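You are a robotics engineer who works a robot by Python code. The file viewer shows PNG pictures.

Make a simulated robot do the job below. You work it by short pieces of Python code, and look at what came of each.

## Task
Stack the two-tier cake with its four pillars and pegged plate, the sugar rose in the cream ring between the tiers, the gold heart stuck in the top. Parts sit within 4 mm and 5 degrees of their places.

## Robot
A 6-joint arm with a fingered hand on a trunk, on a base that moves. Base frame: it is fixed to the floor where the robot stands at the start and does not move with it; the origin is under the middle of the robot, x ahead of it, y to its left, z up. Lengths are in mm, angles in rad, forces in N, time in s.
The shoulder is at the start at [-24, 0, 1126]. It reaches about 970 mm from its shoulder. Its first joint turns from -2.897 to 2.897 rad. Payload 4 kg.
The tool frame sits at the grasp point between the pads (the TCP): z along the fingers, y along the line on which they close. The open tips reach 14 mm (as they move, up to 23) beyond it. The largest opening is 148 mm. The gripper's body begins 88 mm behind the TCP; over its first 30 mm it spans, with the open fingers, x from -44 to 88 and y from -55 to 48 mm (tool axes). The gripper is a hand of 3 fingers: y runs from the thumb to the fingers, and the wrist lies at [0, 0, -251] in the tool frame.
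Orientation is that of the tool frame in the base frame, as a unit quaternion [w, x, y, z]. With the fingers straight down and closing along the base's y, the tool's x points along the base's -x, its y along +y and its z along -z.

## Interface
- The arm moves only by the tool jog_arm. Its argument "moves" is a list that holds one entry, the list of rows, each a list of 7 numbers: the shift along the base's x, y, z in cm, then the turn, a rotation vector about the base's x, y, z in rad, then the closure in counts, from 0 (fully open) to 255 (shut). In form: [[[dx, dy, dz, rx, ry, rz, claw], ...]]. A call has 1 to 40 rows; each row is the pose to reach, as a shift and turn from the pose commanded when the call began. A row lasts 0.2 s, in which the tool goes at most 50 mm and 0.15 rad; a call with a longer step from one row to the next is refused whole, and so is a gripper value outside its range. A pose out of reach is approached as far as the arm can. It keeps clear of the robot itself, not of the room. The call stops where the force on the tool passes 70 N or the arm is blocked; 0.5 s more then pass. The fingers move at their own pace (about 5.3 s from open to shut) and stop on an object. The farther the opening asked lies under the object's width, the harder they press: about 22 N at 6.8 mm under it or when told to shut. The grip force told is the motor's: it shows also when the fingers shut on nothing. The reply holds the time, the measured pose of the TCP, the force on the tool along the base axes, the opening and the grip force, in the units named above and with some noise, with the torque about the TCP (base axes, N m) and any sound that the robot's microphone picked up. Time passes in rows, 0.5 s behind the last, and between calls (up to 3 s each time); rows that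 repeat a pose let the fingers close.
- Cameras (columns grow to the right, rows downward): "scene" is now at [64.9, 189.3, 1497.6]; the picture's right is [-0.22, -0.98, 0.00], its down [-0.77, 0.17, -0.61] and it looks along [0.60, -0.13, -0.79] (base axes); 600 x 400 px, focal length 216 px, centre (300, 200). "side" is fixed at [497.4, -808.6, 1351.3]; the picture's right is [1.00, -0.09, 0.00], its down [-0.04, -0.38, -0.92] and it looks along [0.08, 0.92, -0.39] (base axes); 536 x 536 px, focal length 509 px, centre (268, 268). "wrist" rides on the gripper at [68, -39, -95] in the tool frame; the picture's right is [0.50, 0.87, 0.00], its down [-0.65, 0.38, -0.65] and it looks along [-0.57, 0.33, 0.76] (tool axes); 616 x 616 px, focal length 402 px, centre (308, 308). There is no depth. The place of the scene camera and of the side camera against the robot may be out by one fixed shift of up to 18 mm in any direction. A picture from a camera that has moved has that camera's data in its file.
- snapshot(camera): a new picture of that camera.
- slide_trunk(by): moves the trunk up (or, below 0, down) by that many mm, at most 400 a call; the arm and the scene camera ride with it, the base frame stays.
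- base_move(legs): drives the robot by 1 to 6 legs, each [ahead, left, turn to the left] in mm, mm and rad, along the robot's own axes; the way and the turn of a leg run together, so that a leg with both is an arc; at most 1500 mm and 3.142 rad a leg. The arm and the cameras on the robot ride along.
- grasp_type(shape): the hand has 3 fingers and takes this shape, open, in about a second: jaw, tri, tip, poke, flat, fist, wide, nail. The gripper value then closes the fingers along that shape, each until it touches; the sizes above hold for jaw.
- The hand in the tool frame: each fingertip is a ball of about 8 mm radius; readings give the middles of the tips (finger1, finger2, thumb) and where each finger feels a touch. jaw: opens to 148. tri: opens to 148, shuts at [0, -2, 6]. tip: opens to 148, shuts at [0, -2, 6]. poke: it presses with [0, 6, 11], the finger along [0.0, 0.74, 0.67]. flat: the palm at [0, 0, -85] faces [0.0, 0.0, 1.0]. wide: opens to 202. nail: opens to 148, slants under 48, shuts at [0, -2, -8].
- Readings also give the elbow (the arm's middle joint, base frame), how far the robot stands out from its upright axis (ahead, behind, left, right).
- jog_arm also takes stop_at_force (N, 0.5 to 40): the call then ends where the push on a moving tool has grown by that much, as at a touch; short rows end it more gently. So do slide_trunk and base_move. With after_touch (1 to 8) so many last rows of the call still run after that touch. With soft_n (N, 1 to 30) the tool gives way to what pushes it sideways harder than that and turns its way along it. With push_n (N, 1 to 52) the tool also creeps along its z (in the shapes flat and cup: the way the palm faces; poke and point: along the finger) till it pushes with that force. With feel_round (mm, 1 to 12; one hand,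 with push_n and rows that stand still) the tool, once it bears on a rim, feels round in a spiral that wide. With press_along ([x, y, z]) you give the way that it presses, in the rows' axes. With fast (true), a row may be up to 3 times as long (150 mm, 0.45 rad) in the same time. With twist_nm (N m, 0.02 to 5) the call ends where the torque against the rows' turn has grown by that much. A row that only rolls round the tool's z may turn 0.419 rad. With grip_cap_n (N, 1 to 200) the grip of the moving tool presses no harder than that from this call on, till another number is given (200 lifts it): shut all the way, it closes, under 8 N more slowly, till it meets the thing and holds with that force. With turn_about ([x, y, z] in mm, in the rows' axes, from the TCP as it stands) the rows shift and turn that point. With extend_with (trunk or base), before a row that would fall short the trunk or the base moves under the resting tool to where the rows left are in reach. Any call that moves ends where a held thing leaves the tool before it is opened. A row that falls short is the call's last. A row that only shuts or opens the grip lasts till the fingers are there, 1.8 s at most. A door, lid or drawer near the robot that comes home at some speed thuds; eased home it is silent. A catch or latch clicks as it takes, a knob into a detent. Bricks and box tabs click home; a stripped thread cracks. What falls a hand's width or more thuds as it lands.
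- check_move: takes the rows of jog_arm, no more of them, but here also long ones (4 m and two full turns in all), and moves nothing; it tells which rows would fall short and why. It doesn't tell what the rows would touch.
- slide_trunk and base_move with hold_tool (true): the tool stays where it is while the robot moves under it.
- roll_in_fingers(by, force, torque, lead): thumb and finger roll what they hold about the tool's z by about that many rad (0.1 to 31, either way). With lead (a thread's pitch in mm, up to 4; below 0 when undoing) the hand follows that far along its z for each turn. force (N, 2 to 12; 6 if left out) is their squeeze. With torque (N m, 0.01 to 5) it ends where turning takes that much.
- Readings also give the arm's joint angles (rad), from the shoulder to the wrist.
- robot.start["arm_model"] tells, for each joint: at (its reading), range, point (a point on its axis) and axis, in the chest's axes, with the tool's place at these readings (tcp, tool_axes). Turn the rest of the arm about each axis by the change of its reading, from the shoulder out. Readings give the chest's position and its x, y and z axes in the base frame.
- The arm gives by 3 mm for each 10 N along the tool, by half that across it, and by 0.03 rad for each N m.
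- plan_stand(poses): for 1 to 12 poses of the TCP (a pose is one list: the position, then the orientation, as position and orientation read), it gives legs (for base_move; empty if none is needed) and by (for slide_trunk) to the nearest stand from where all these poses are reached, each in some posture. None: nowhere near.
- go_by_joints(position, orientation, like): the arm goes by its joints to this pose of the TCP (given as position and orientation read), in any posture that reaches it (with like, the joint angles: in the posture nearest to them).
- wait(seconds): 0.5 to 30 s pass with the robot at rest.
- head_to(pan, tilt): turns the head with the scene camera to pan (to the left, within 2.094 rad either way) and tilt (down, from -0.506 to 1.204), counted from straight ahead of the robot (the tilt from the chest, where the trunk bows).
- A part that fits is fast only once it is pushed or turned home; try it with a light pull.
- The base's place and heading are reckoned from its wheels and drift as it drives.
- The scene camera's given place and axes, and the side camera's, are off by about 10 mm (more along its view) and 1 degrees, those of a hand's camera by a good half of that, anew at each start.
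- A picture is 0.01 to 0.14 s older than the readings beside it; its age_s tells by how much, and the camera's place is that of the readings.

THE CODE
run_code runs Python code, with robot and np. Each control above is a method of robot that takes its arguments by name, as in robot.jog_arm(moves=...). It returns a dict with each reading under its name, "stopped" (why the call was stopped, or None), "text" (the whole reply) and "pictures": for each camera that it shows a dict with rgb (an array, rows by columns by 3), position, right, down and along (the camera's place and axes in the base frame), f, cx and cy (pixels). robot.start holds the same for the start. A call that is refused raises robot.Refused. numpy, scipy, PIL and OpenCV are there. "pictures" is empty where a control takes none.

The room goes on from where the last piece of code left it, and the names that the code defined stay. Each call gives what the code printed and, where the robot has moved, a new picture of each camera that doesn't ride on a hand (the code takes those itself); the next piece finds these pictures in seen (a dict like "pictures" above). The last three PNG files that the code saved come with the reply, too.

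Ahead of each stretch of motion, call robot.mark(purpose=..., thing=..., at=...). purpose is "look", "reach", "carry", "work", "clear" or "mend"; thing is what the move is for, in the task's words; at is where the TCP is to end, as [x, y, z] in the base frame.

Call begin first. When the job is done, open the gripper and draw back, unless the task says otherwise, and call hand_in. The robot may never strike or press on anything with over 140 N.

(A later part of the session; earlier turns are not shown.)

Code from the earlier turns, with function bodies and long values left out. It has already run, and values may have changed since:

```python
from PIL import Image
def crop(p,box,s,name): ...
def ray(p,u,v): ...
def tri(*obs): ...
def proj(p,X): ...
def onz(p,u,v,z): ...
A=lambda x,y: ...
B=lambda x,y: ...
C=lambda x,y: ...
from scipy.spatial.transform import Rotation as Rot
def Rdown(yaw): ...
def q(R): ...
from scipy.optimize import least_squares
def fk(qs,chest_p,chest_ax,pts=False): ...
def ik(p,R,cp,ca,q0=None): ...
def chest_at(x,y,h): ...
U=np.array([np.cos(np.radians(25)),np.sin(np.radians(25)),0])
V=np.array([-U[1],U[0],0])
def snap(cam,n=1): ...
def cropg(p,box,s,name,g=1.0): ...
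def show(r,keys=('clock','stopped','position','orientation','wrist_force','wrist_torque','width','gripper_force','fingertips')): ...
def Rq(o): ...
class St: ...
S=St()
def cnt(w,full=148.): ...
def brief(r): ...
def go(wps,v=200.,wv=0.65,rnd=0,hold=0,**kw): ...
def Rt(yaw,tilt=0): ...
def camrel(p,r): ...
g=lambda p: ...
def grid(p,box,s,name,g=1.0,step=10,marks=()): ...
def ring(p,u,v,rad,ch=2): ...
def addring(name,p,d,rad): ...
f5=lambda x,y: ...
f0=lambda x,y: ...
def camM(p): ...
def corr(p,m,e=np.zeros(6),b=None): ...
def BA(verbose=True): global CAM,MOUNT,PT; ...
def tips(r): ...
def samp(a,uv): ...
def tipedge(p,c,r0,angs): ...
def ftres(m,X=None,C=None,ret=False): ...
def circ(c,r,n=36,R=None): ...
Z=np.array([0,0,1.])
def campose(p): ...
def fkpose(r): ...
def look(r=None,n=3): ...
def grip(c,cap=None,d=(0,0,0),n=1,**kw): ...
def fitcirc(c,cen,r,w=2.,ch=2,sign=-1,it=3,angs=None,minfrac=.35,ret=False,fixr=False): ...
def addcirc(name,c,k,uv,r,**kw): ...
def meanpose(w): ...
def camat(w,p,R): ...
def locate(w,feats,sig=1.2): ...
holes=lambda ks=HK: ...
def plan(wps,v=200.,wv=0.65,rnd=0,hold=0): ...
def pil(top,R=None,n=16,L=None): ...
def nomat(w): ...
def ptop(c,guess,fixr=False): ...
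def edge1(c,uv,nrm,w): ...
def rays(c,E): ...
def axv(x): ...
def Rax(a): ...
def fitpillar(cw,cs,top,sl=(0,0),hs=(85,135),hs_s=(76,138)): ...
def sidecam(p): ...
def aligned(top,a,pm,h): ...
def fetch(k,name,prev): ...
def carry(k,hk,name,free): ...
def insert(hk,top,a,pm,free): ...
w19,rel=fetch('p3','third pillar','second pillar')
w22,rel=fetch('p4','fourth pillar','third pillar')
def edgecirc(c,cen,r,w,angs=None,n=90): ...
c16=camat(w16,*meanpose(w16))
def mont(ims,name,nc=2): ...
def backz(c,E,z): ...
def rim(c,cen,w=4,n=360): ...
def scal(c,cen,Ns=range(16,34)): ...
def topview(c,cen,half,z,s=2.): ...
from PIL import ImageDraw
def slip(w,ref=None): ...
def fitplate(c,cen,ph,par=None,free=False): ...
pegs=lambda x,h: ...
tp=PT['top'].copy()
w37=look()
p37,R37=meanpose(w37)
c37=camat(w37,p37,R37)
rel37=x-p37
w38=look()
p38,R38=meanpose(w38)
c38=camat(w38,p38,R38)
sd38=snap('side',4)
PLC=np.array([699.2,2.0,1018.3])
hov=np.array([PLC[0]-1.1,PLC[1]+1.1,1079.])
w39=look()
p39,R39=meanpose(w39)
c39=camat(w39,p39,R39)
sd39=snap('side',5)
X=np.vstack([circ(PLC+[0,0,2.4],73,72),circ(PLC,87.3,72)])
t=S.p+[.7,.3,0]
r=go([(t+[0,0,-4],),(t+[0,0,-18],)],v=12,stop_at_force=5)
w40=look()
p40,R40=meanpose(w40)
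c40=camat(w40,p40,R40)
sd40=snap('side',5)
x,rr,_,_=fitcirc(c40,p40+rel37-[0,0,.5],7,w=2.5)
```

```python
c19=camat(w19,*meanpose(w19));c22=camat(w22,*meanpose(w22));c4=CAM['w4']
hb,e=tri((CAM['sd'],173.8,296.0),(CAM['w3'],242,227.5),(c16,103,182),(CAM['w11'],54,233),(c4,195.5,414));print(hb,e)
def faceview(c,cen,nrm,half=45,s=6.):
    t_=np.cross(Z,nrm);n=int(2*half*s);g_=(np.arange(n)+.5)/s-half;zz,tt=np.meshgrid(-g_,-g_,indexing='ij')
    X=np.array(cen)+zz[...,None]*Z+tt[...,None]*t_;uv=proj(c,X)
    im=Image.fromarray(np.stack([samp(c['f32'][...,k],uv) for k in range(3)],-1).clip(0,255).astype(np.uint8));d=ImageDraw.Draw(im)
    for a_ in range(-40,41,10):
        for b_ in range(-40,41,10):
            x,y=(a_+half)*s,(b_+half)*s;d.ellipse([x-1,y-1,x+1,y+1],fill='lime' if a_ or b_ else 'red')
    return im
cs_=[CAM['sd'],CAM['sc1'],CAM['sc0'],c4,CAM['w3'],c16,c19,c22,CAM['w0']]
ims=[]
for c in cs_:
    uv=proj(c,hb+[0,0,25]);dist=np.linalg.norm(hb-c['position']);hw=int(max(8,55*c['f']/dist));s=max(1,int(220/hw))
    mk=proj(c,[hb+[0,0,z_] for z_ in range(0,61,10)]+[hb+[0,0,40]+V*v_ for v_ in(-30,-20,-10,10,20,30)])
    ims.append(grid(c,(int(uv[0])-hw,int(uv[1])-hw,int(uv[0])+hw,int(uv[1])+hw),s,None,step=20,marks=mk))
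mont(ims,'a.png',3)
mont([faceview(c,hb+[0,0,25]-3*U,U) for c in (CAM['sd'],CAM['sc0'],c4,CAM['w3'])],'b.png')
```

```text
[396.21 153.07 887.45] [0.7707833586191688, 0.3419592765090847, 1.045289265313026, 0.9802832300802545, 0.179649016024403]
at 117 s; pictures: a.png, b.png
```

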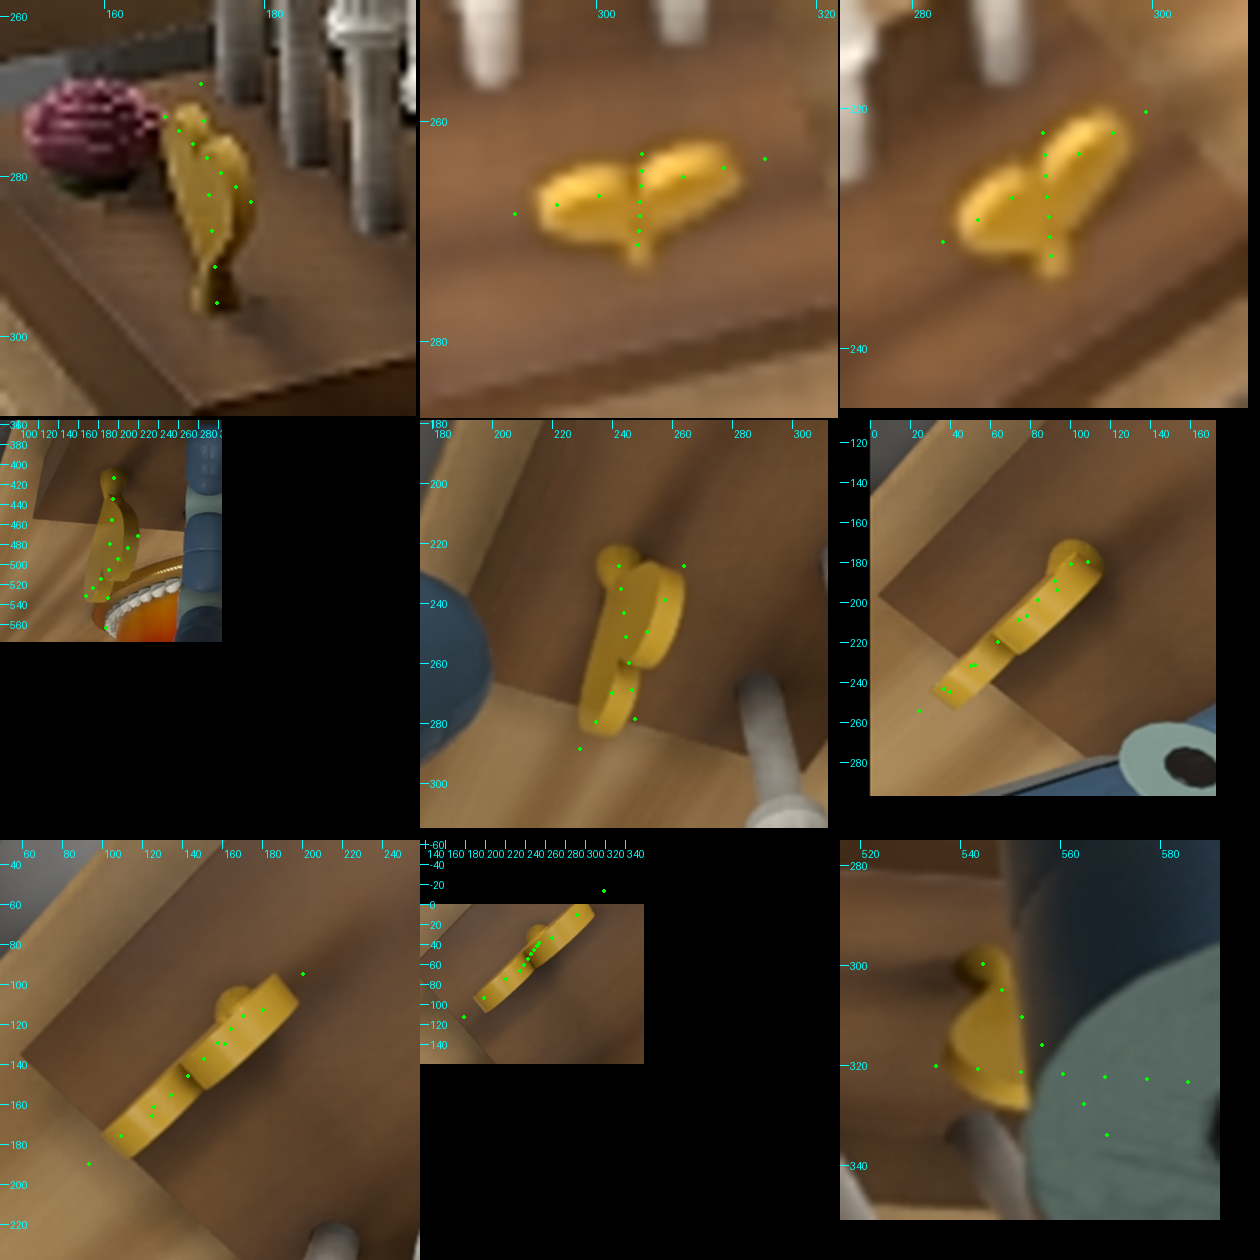

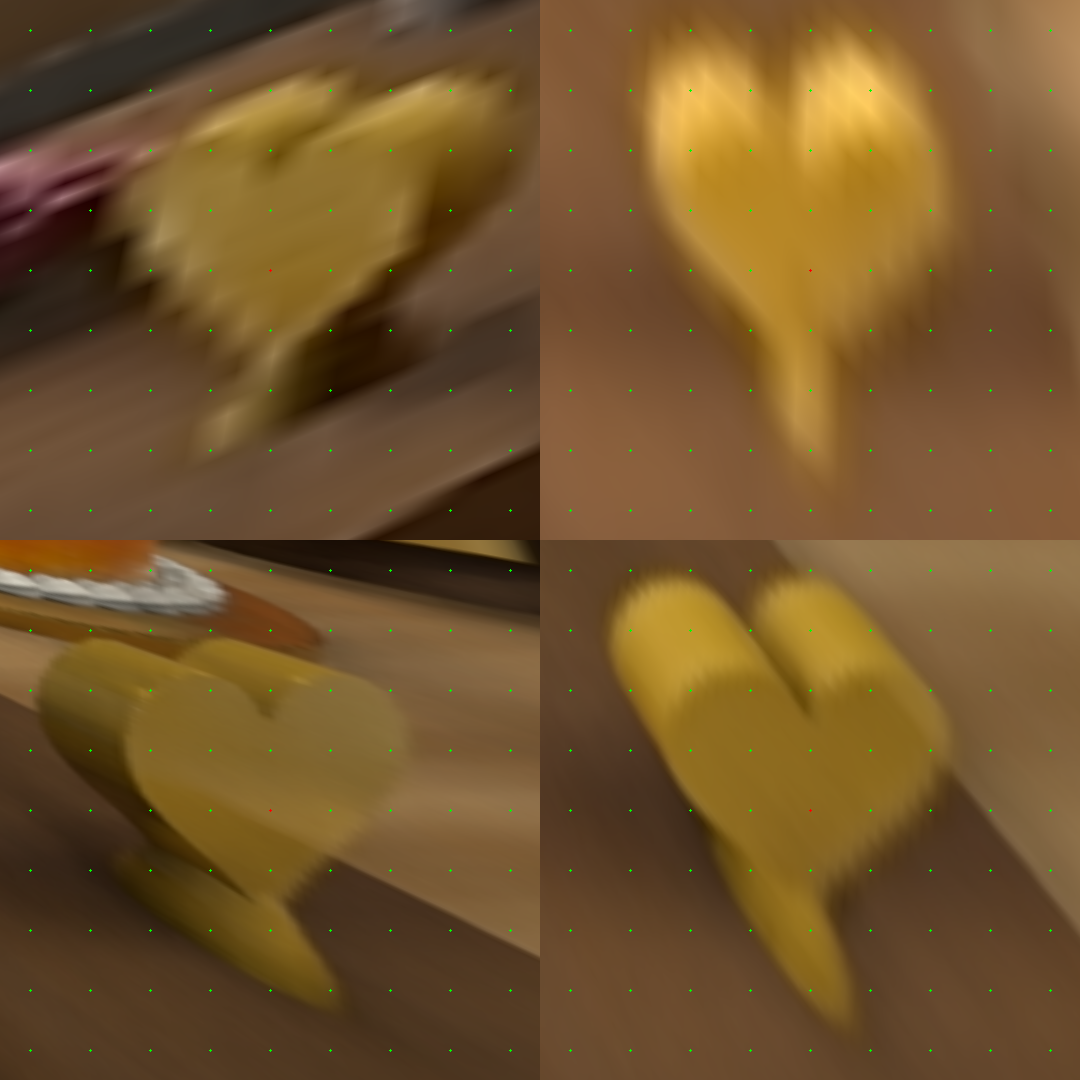

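```python
S.p=np.array([t[0],t[1],1067.5])
robot.mark(purpose='clear',thing='top tier',at=(S.p+[0,0,65]).tolist())
r=grip(cnt(140,202))
w41=look();p41,R41=meanpose(w41);c41=camat(w41,p41,R41)
print(fitcirc(c41,[700,2.4,1091],7,w=2.5))
r=go([(S.p+[0,0,50],),(S.p+[0,0,68],),(S.p+[-45,22,72],None,cnt(115,202))],v=150,rnd=18)
w42=look();p42,R42=meanpose(w42);c42=camat(w42,p42,R42);sd42=snap('side',6);sc42=snap('scene',3)
print(fitcirc(c42,[700,2.4,1091],7,w=2.5))
Rh=Rt(-64.5);gh=np.r_[(hb+4.3*U)[:2],925.5]+[-.3,.4,0]
robot.mark(purpose='reach',thing='gold heart',at=gh.tolist())
r=go([([560,70,1120],Rh,cnt(85,202)),(gh+[0,0,85],None,cnt(42,202)),(gh,None,cnt(38,202))],v=180,rnd=35)
w43=look();p43,R43=meanpose(w43);c43=camat(w43,p43,R43);sd43=snap('side',4)
grid(w42,(0,0,616,616),1,'a.png',step=50)
grid(w43,(130,150,450,450),4,'b.png',step=20,marks=proj(c43,np.vstack([circ(np.r_[hb[:2],886],5.5,12)]+[[hb+[0,0,40.5]+U*s_] for s_ in(-3.5,3.5)])))
grid(sd43,(130,220,230,320),9,'c.png',g=.8)
```

```text
clock: 118.7
position: [698.3, 3.6, 1067.7]
orientation: [-0.001, 0.536, 0.844, 0.0]
wrist_force: [0.4, -0.4, 0.3]
mean force: [0.02, 0.01, -0.48]
wrist_torque: [-0.01, 0.0, 0.0]
width: 141.2
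gripper_force: 0.1
shape: wide
fingertips: [[68.2, 39.4, 5.6], [-67.3, 39.5, 5.7], [0.1, -78.6, 5.9]]
joint angles: [0.25, 0.342, 0.0, 1.578, 0.037, 1.096, -0.278]
joints allow a turn about the tool's z of: [3.142, -2.618]
chest position: [153.6, -107.8, 1130.5]
cmd [ 698.8    3.4 1067.5] cam [-0.38  0.41 -0.14] fk [-0.24  1.    0.09] read [-0.5  0.2  0.2]
rot cam [0.06 0.08 0.23] fk [0.   0.1  0.19] read [0.06 0.1  0.16]
(array([ 700.68,    2.47, 1091.  ]), np.float64(6.849066126537585), 0.01916606095533524, 72)
clock: 120.7
position: [652.9, 25.7, 1139.6]
orientation: [0.0, 0.536, 0.844, 0.0]
wrist_force: [0.1, -0.2, 0.7]
wrist_torque: [-0.02, -0.02, -0.04]
width: 115.2
gripper_force: 0.0
shape: wide
fingertips: [[53.9, 30.8, 7.3], [-54.2, 31.4, 6.3], [-0.1, -65.0, 6.1]]
joint angles: [0.188, 0.182, 0.0, 1.604, 0.026, 1.227, -0.208]
joints allow a turn about the tool's z of: [3.142, -2.793]
chest position: [153.7, -107.8, 1130.5]
rows 8 err [-0.9  0.3  0.1] [0.   0.   0.16]
cmd [ 653.8   25.4 1139.5] cam [-0.87 -0.86 -1.69] fk [0.28 1.59 0.08] read [-0.9  0.3  0.1]
rot cam [0.01 0.16 0.16] fk [-0.01  0.04  0.17] read [0.   0.   0.16]
(array([ 699.81,    2.02, 1091.  ]), np.float64(6.942266522070194), 0.034933834977923794, 72)
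clock: 124.0
position: [399.8, 153.6, 927.4]
orientation: [0.002, 0.533, 0.846, -0.002]
wrist_force: [0.0, 0.2, -0.3]
wrist_torque: [0.0, -0.02, -0.03]
width: 39.7
gripper_force: 0.0
shape: wide
fingertips: [[22.9, 12.6, 6.2], [-23.0, 14.1, 5.1], [0.0, -27.4, 5.9]]
joint angles: [-0.438, 0.187, 0.0, 2.384, -0.133, 0.456, 0.534]
joints allow a turn about the tool's z of: [2.443, -3.491]
chest position: [153.7, -107.8, 1130.5]
rows 15 err [-0.01 -1.69  1.9 ] [-0.32 -0.07  0.08]
cmd [399.81 155.29 925.5 ] cam [ 1.07 -1.89  0.33] fk [1.13 0.09 1.35] read [-0.01 -1.69  1.9 ]
rot cam [-0.15 -0.01  0.12] fk [-0.16 -0.07  0.1 ] read [-0.32 -0.07  0.08]
at 124 s; pictures: scene, side, a.png, b.png, c.png
```

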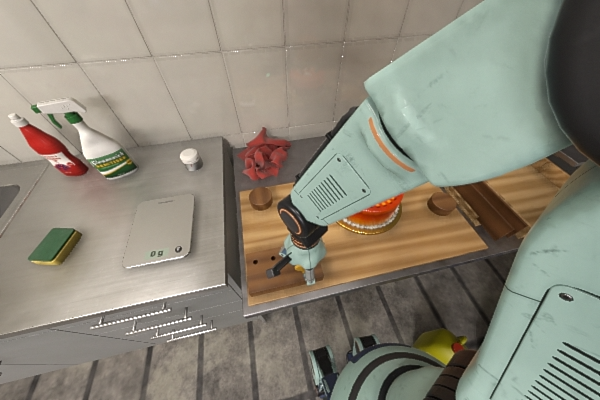

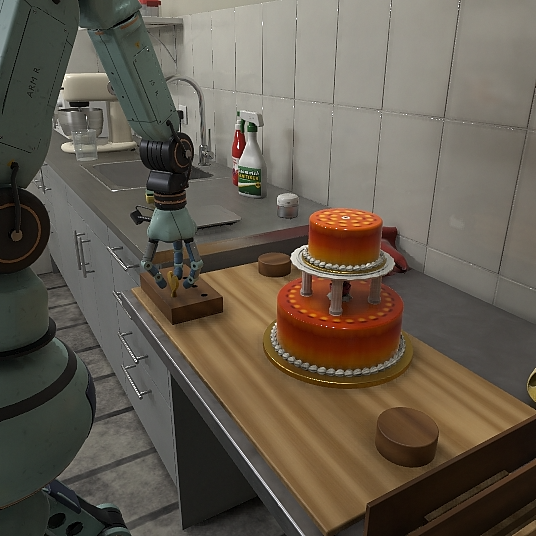

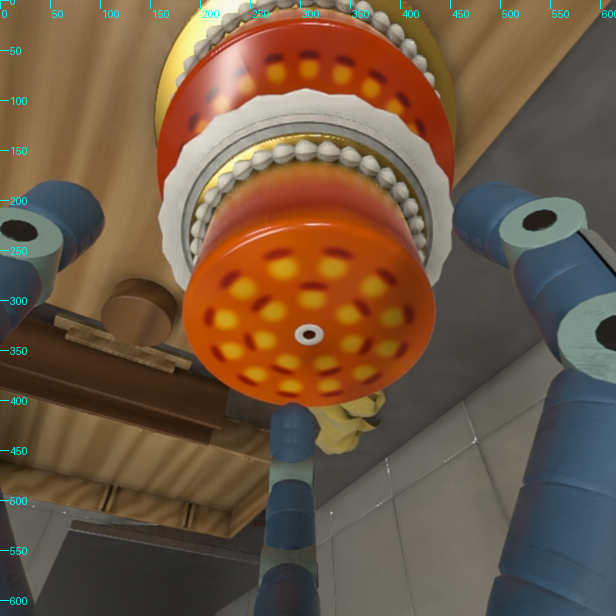

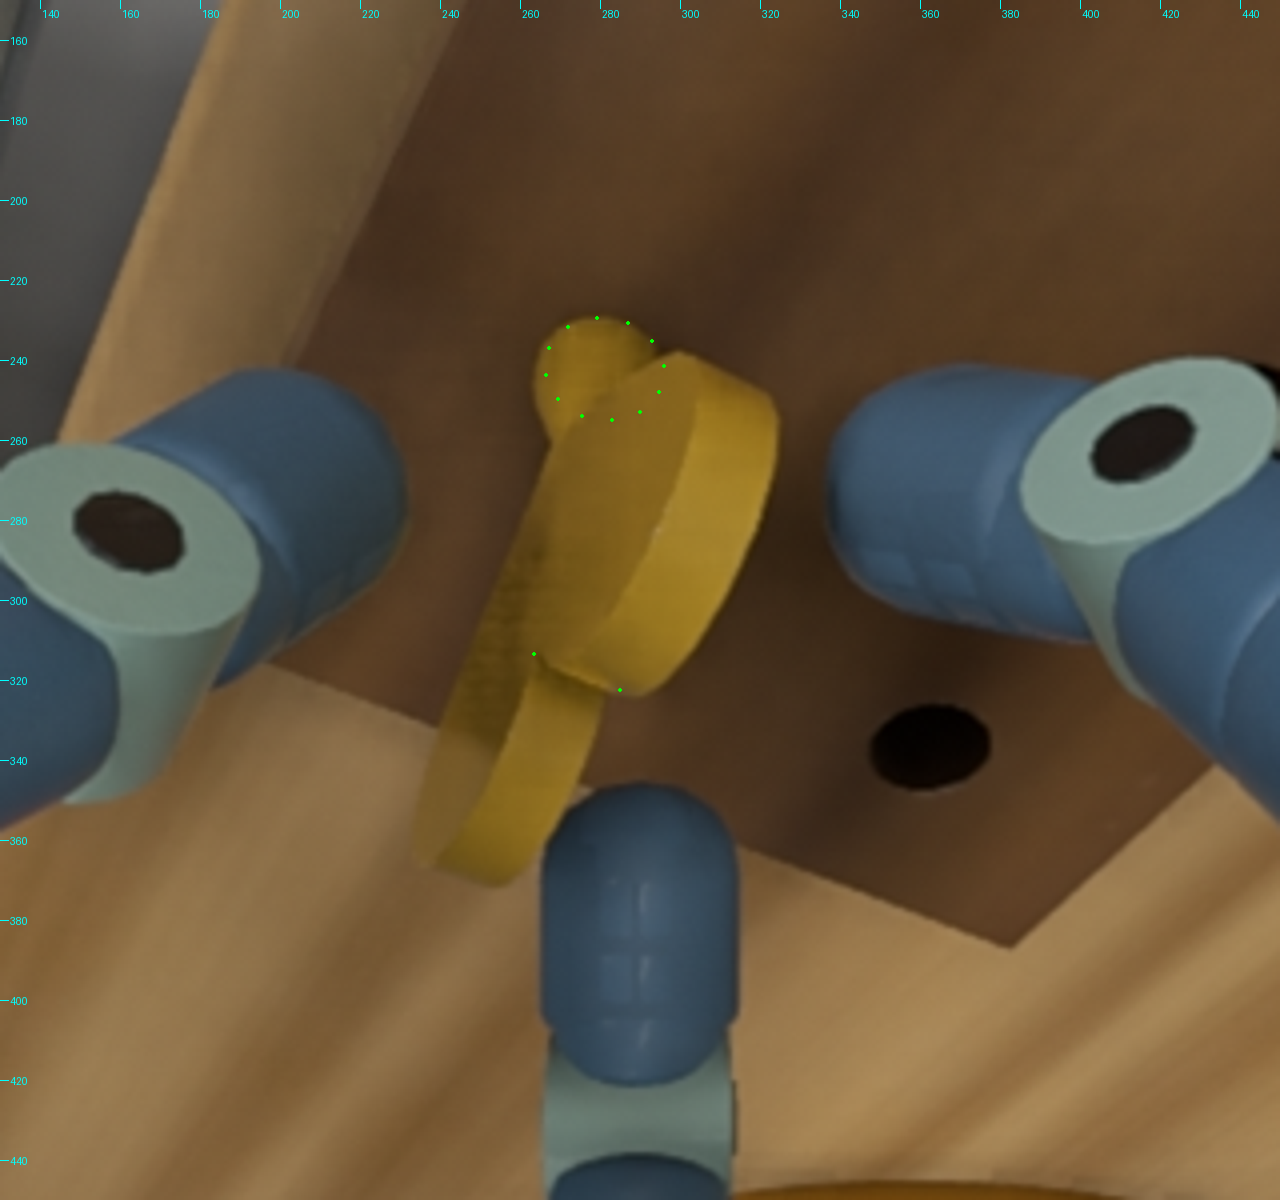

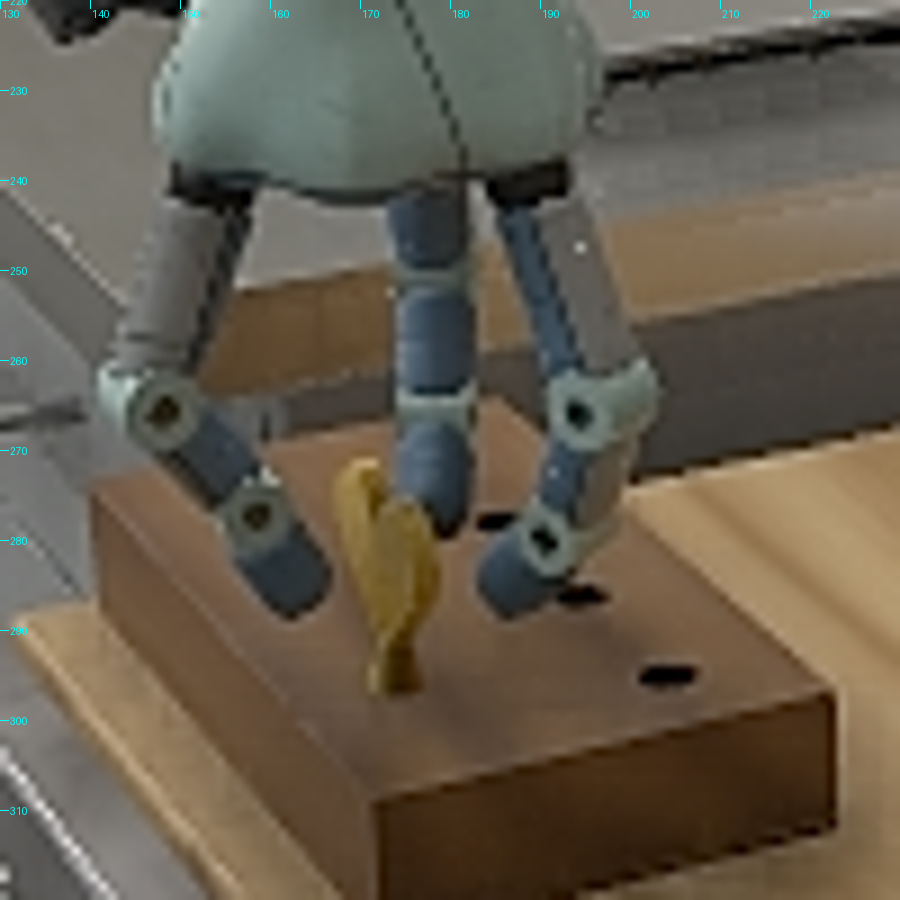

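```python
r=grip(255,6)
w44=look();p44,R44=meanpose(w44);c44=camat(w44,p44,R44);sd44=snap('side',4)
grid(w44,(130,150,450,450),4,'b.png',step=20,marks=proj(c44,np.vstack([circ(np.r_[hb[:2],886],5.5,12)]+[[hb+[0,0,40.5]+U*s_] for s_ in(-3.5,3.5)])))
grid(sd44,(130,220,230,320),9,'c.png',g=.8)
```

```text
clock: 126.4
position: [399.7, 153.6, 927.7]
orientation: [0.002, 0.533, 0.846, -0.002]
wrist_force: [-1.3, -0.7, -0.6]
mean force: [0.11, 0.04, 0.17]
wrist_torque: [0.0, 0.01, -0.01]
width: 6.8
gripper_force: 6.0
shape: wide
fingertips: [[7.4, 5.0, 4.9], [-6.9, 5.6, 5.7], [0.0, -12.8, 5.7]]
touch: [[4.4, 1.5, 4.7], [-4.7, 0.3, 5.2], [-0.5, -7.6, 5.8]]
joint angles: [-0.438, 0.185, 0.0, 2.386, -0.133, 0.456, 0.534]
joints allow a turn about the tool's z of: [2.443, -3.491]
chest position: [153.6, -107.8, 1130.5]
cmd [399.81 155.29 925.5 ] cam [ 1.03 -1.89  0.63] fk [ 0.61 -0.43  1.68] read [-0.11 -1.69  2.2 ]
rot cam [-0.11 -0.04  0.15] fk [-0.16 -0.07  0.1 ] read [-0.32 -0.07  0.08]
at 126 s; pictures: scene, side, b.png, c.png
```

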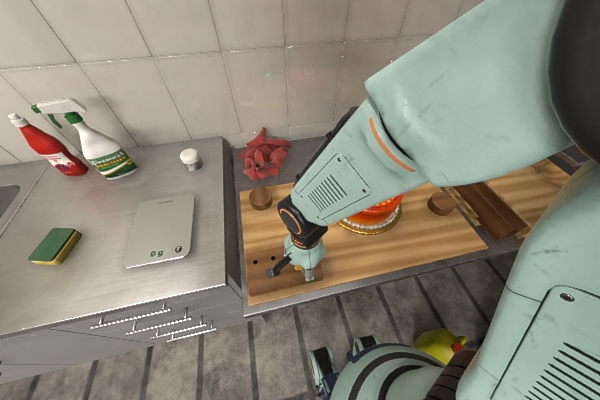

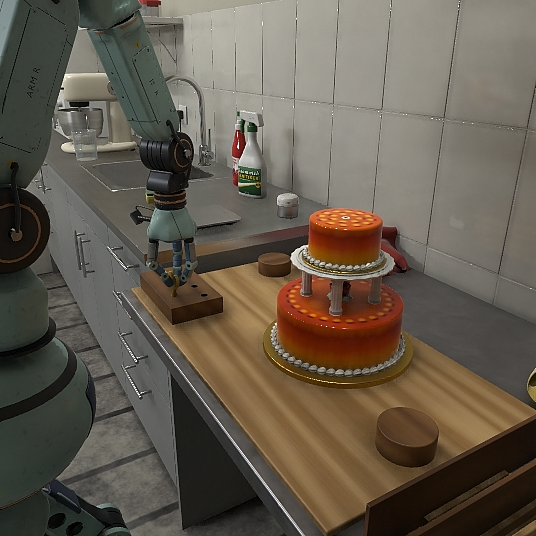

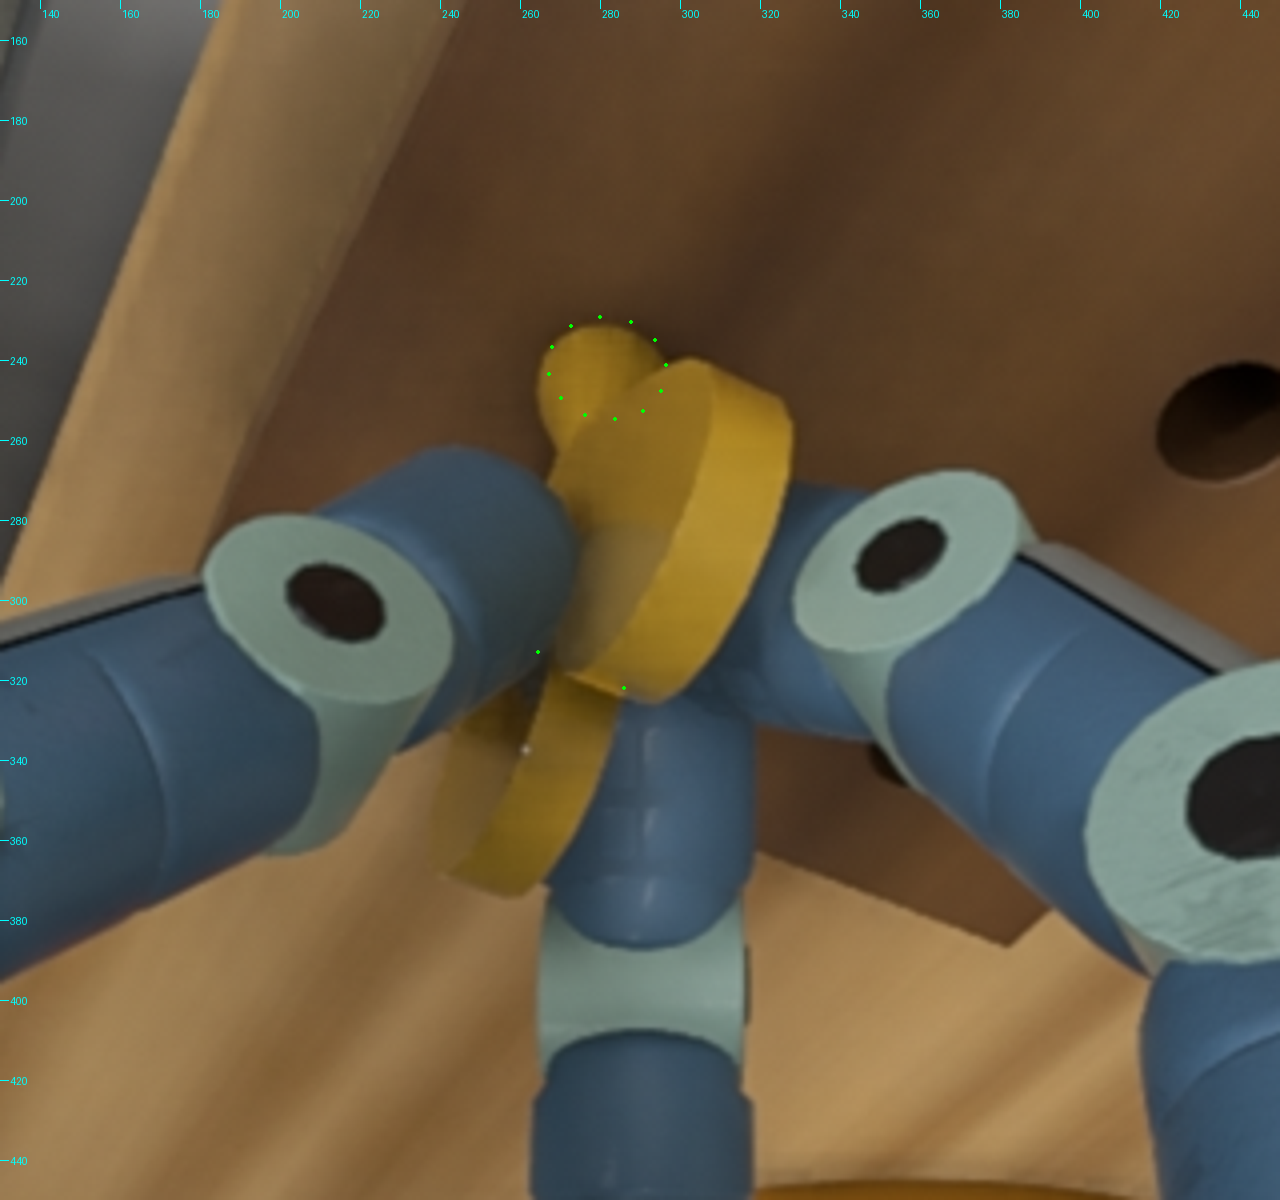

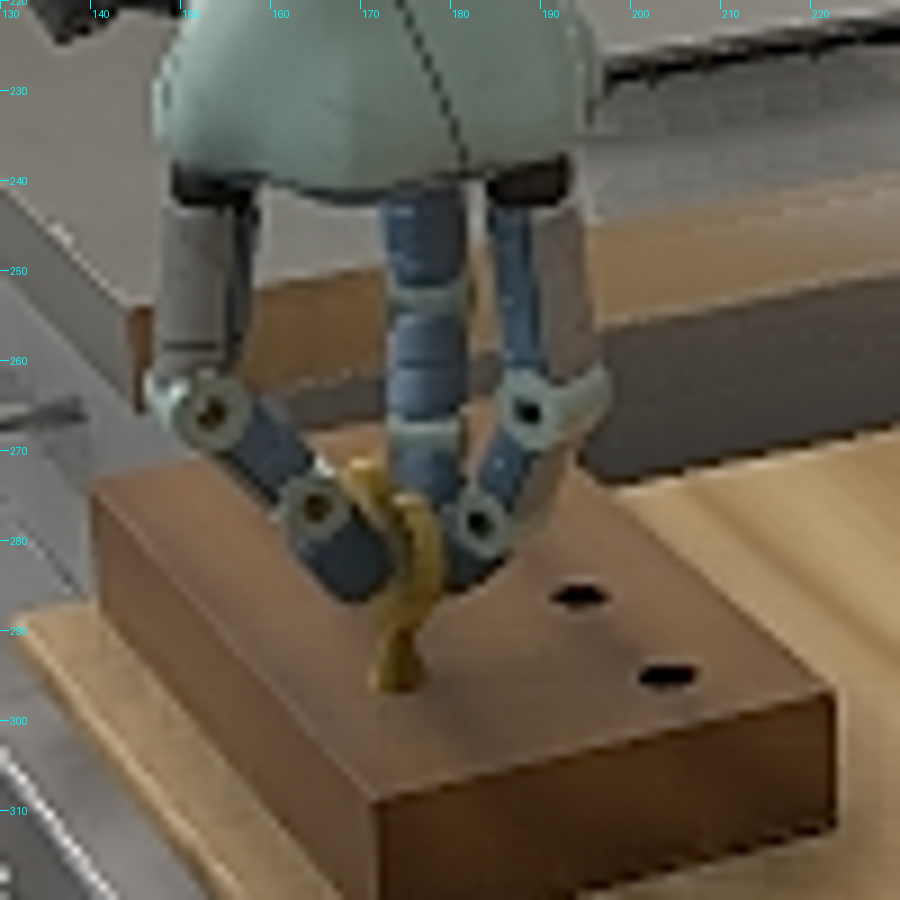

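```python
TH=np.array([699.9,2.0,1091.])
hov=TH+[3.4,1.4,82]
robot.mark(purpose='carry',thing='gold heart',at=(TH+[3.4,1.4,41]).tolist())
p0=S.p.copy()
r=go([(p0+[0,0,130],),(hov+[-130,62,28],),(hov+[0,0,28],),(hov,)],v=170,rnd=35)
w45=look();p45,R45=meanpose(w45);c45=camat(w45,p45,R45);sd45=snap('side',8);sc45=snap('scene',3)
print(fitcirc(c45,TH,7,w=2.5))
grid(w45,(200,130,400,380),5,'a.png',step=20)
grid(sd45,(320,150,380,230),14,'b.png',g=.8)
```

```text
clock: 130.7
position: [704.6, 4.1, 1172.6]
orientation: [0.001, 0.533, 0.846, -0.001]
wrist_force: [0.3, -1.0, -0.3]
wrist_torque: [0.0, -0.01, -0.02]
width: 7.2
gripper_force: 5.9
shape: wide
fingertips: [[7.4, 5.0, 4.9], [-6.2, 5.5, 4.8], [0.0, -12.8, 5.7]]
touch: [[3.8, 1.4, 5.6], [-4.3, 0.9, 4.8], [0.4, -7.3, 6.8]]
joint angles: [0.258, 0.29, 0.0, 1.349, 0.031, 1.374, -0.283]
joints allow a turn about the tool's z of: [3.142, -2.618]
chest position: [153.7, -107.8, 1130.5]
rows 20 err [ 1.3  0.7 -0.4] [-0.16 -0.04  0.08]
cmd [ 703.3    3.4 1173. ] cam [ 0.81 -0.45 -1.03] fk [ 1.43  0.68 -0.37] read [ 1.3  0.7 -0.4]
rot cam [-0.15 -0.05  0.07] fk [-0.17 -0.1   0.15] read [-0.16 -0.04  0.08]
(array([ 700.98,    1.87, 1091.  ]), np.float64(6.93935768878802), 0.027859437198352044, 72)
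at 131 s; pictures: scene, side, a.png, b.png
```

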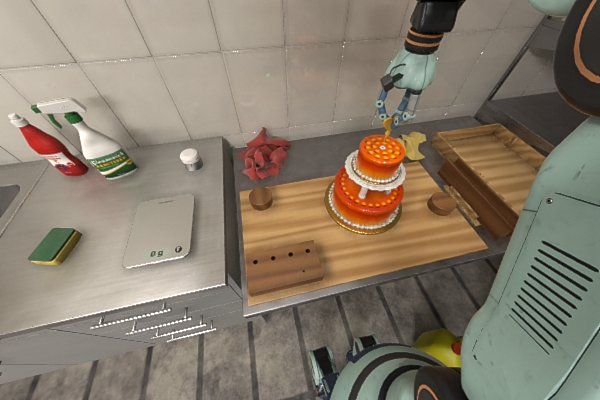

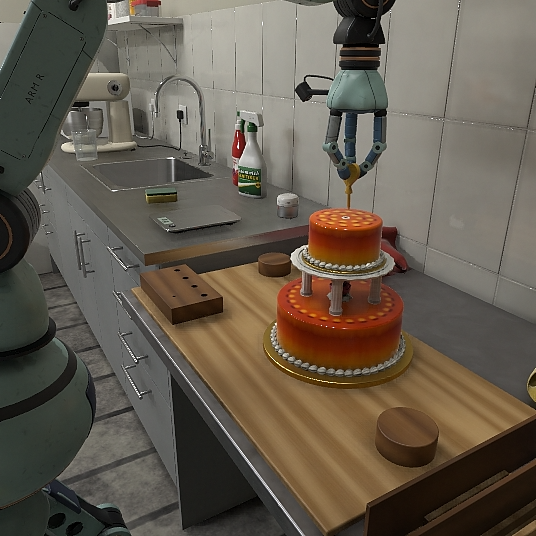

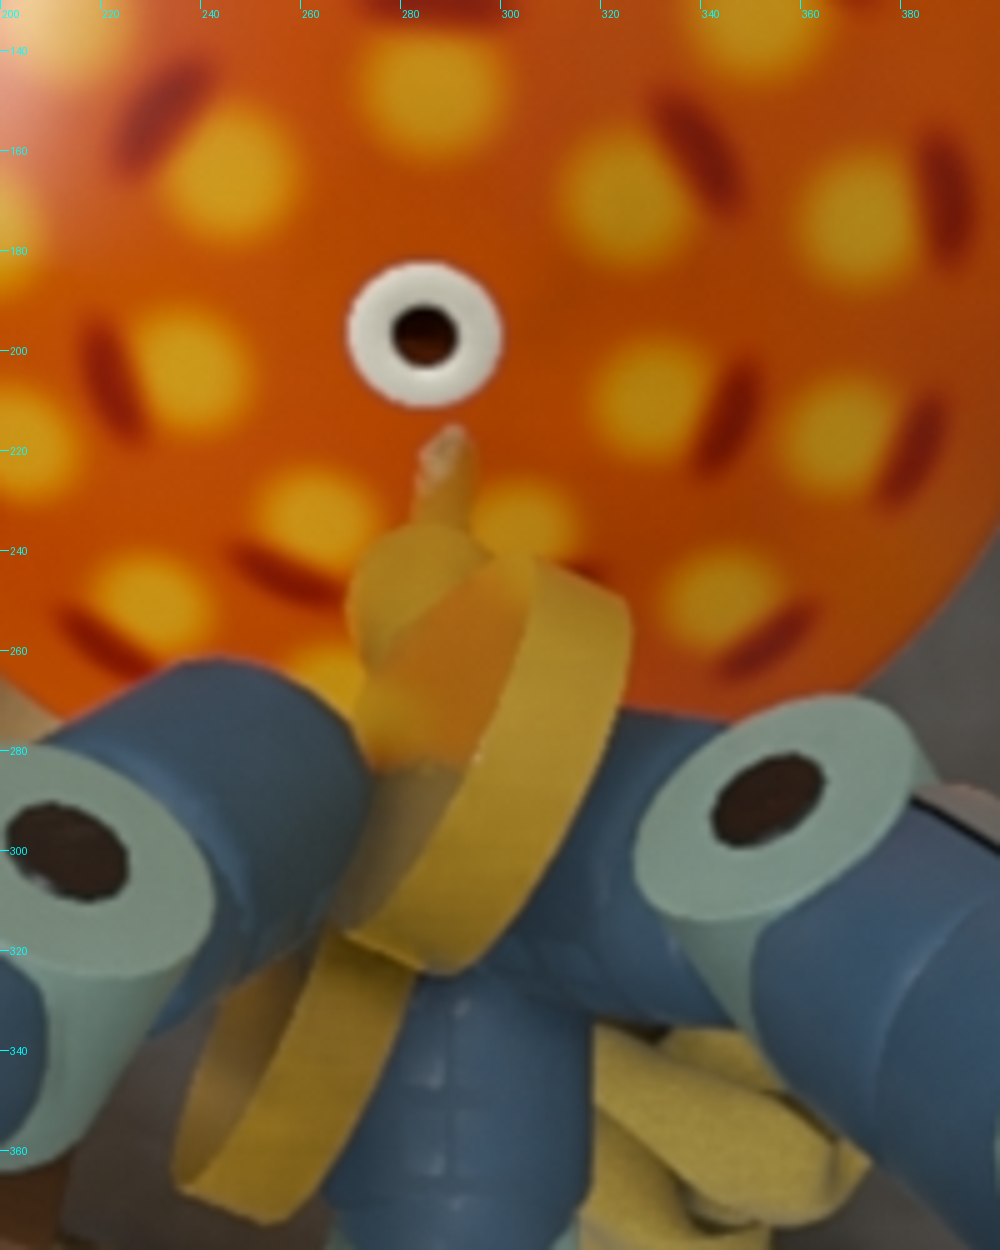

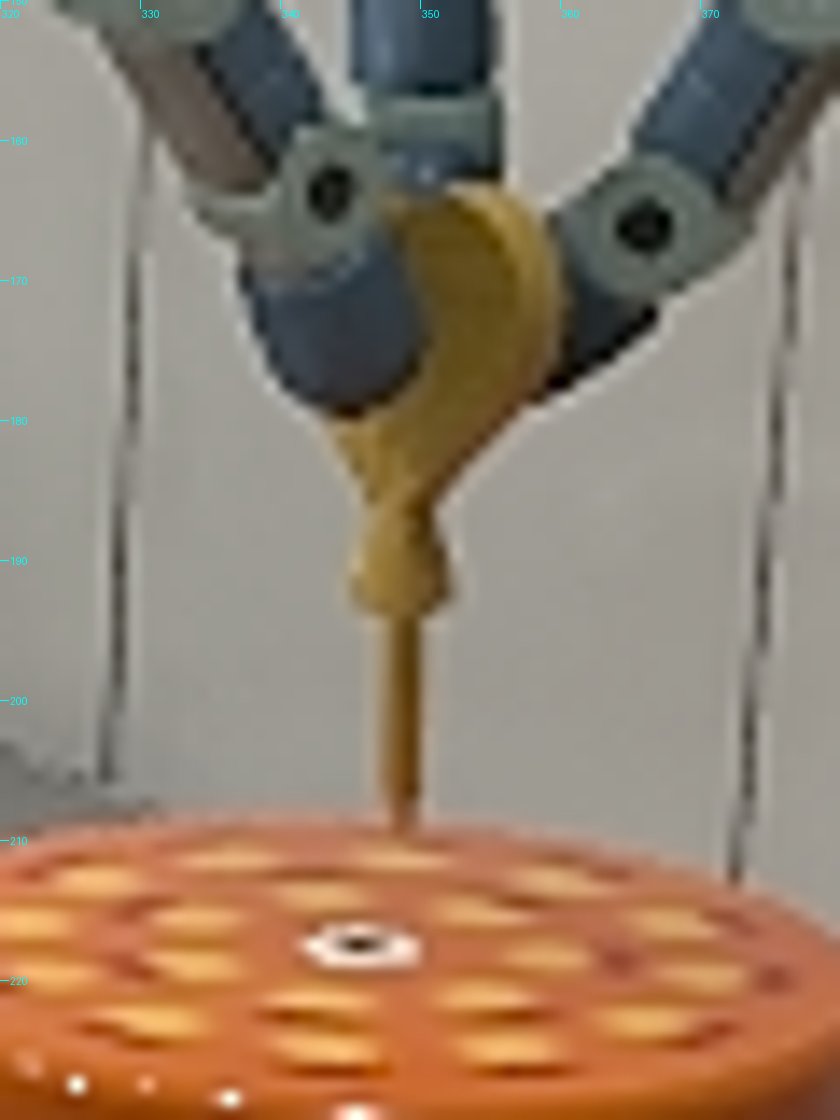

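```python
def pinx(s_,rows,u0):
    out=[]
    for v in rows:
        a_=s_['f32'][v,u0-5:u0+6,2];bg=np.median(np.r_[a_[:2],a_[-2:]]);w_=np.clip(bg-a_,0,None);out.append((w_*(np.arange(u0-5,u0+6)+.5)).sum()/w_.sum())
    return np.array(out)
rows_=np.arange(195,207);xs=pinx(sd45,rows_,348);pf=np.polyfit(rows_+.5,xs,1);print(xs,pf,pinx(sd45,range(186,194),348))
hs=ring(sd45,345.7,217.6,5);print('hole side',hs,ring(sd42,345.7,217.6,5))
hw=proj(c45,fitcirc(c45,TH,7,w=2.5)[0])
H_,e=tri((c45,*hw),(CAM['sd'],*hs));print('hole',H_,e)
tip,e=tri((c45,290.7,217.6),(CAM['sd'],np.polyval(pf,209.8),209.8));print('tip',tip-H_,e)
foot,e=tri((c45,285,247.7),(CAM['sd'],np.polyval(pf,193.3),193.3));print('foot',foot-H_,e,foot-p45)
a=(foot-tip)/np.linalg.norm(foot-tip);print('tilt',np.degrees(a[:2]))
# cross-check with the heart's outline: points seen upright in the rack (w43) and now
f4=lambda x,y:(130+x/4,150+y/4);f5=lambda x,y:(200+x/5,130+y/5)
nU=np.array([np.cos(np.radians(25.5)),np.sin(np.radians(25.5)),0])
def onplane(c,uv,o,n):
    p_,d=ray(c,*uv);return p_+d*((o-p_)@n/(d@n))
foot0=onz(c43,279.3,242.2,886);print('foot0',foot0-p43)
prs=[(f4(683,351),f5(527,551)),(f4(541,660),f5(343,934)),(f4(427,862),f5(184,1190))]
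X0=np.array([onplane(c43,u0,foot0-3.5*nU,nU) for u0,_ in prs])-foot0;print(X0)
def f(x):
    R=Rot.from_rotvec(np.radians(x[3:6]));o=x[:3]
    r=[(proj(c45,R.apply(X0)+o)-[u1 for _,u1 in prs]).ravel()/1.,(proj(c45,o)-[285,247.7])/.7,(proj(c45,o-R.apply(Z)*x[6])-[290.7,217.6])/.7]
    sh=proj(CAM['sd'],onz(c45,*hw,H_[2]))-hs
    uv=proj(CAM['sd'],o-np.outer([-8,0,10,20,x[6]],R.apply(Z)))-sh
    r+=[(uv[:,0]-np.polyval(pf,uv[:,1]))/.15,(uv[[1,4],1]-[193.3,209.8])/.5];return np.concatenate(r)
s=least_squares(f,np.r_[foot,0,0,0,28]);Rhh=Rot.from_rotvec(np.radians(s.x[3:6]));Hw=onz(c45,*hw,H_[2])
print('fit foot',s.x[:3]-Hw,'tip',s.x[:3]-Rhh.apply(Z)*s.x[6]-Hw,'tilt',np.degrees(Rhh.apply(Z)[:2]),s.x[3:],s.fun)
```

```text
[348.85 348.86 348.85 348.82 348.85 348.78 348.82 348.74 348.7  348.68 348.65 348.68] [ -0.02 352.82] [348.96 348.99 348.98 349.05 349.15 348.97 349.06 348.82]
hole side (345.79533107831077, 217.65061671450047) (345.78964275871573, 217.63319036792063)
hole [ 700.7     1.99 1091.25] [0.18525853916306473, 0.18525853916293775]
tip [ 4.07  0.61 13.17] [0.2945916885881413, 0.29459168858815116]
foot [ 2.24  0.54 40.63] [0.2435320933319277, 0.2435320933317349] [ -1.54  -1.18 -40.52]
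tilt [-3.79 -0.14]
foot0 [ -4.85  -1.52 -40.69]
[[-13.2   19.55  34.07]
 [ -4.65   1.61  46.18]
 [  3.26 -14.96  50.51]]
fit foot [ 2.48  0.38 40.29] tip [ 4.01  0.54 13.28] tilt [-3.24 -0.35] [ 0.37 -3.24 -0.63 27.04] [-0.1   1.15 -0.84 -0.3   1.15 -1.31  0.8   1.69 -0.44 -0.2  -0.81 -0.56 -0.25  0.05  0.27  0.66 -0.18]
at 131 s; pictures: none, as the robot has not moved
```

```python
a=axv([0,0,0,np.radians(-3.4),np.radians(-.3)]);dR=Rot.from_rotvec(np.cross(a,Z))
tiprel=dR.apply(tip-p45);footrel=dR.apply(foot-p45)
want=H_+[0,0,3]-tiprel
cmd=want-[.6,.1,.3];print(cmd)
r=go([(cmd,dR*S.R)],v=25,wv=.12)
w46=look();p46,R46=meanpose(w46);c46=camat(w46,p46,R46);sd46=snap('side',8)
hw2=proj(c46,fitcirc(c46,H_,7,w=2.)[0]);H2,e=tri((c46,*hw2),(CAM['sd'],*hs));print(H2,e)
tip2=p46+(R46*R45.inv()).apply(tip-p45);print('tip - hole',tip2-H2)
xs=pinx(sd46,range(201,207),346);print(xs,proj(CAM['sd'],H2+[0,0,23]))
grid(w46,(230,170,340,280),9,'a.png',step=20,marks=proj(c46,[H2,H2+[0,0,3],H2+[0,0,30],tip2]))
grid(sd46,(320,160,380,230),14,'b.png',g=.8,marks=proj(CAM['sd'],[H2+[0,0,z_] for z_ in(0,10,20,30,40)]))
```

```text
[ 703.84    3.36 1161.82]
clock: 131.9
position: [703.0, 3.3, 1160.3]
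orientation: [-0.023, 0.533, 0.845, -0.019]
wrist_force: [0.2, -0.4, -0.4]
wrist_torque: [-0.02, 0.02, 0.02]
width: 7.2
gripper_force: 6.1
shape: wide
fingertips: [[7.4, 5.0, 4.9], [-6.2, 5.5, 4.8], [0.0, -12.8, 5.7]]
touch: [[4.5, 1.2, 4.9], [-5.0, 1.0, 4.7], [-0.1, -7.2, 6.2]]
joint angles: [0.258, 0.339, 0.0, 1.311, 0.035, 1.428, -0.284]
joints allow a turn about the tool's z of: [3.142, -2.618]
chest position: [153.6, -107.9, 1130.5]
rows 4 err [-0.84 -0.06 -1.52] [-0.14 -0.    0.02]
cmd [ 703.84    3.36 1161.82] cam [ 0.45  0.01 -2.26] fk [-0.15  1.09 -1.97] read [-0.84 -0.06 -1.52]
rot cam [-0.22  0.16  0.12] fk [-0.24  0.22  0.15] read [-0.14 -0.    0.02]
[ 700.48    2.36 1091.04] [0.14011918653885308, 0.14011918653912628]
tip - hole [-0.78 -0.17  1.01]
[346.46 346.5  346.48 346.41 346.31 346.22] [346.61 204.13]
at 132 s; pictures: scene, side, a.png, b.png
```

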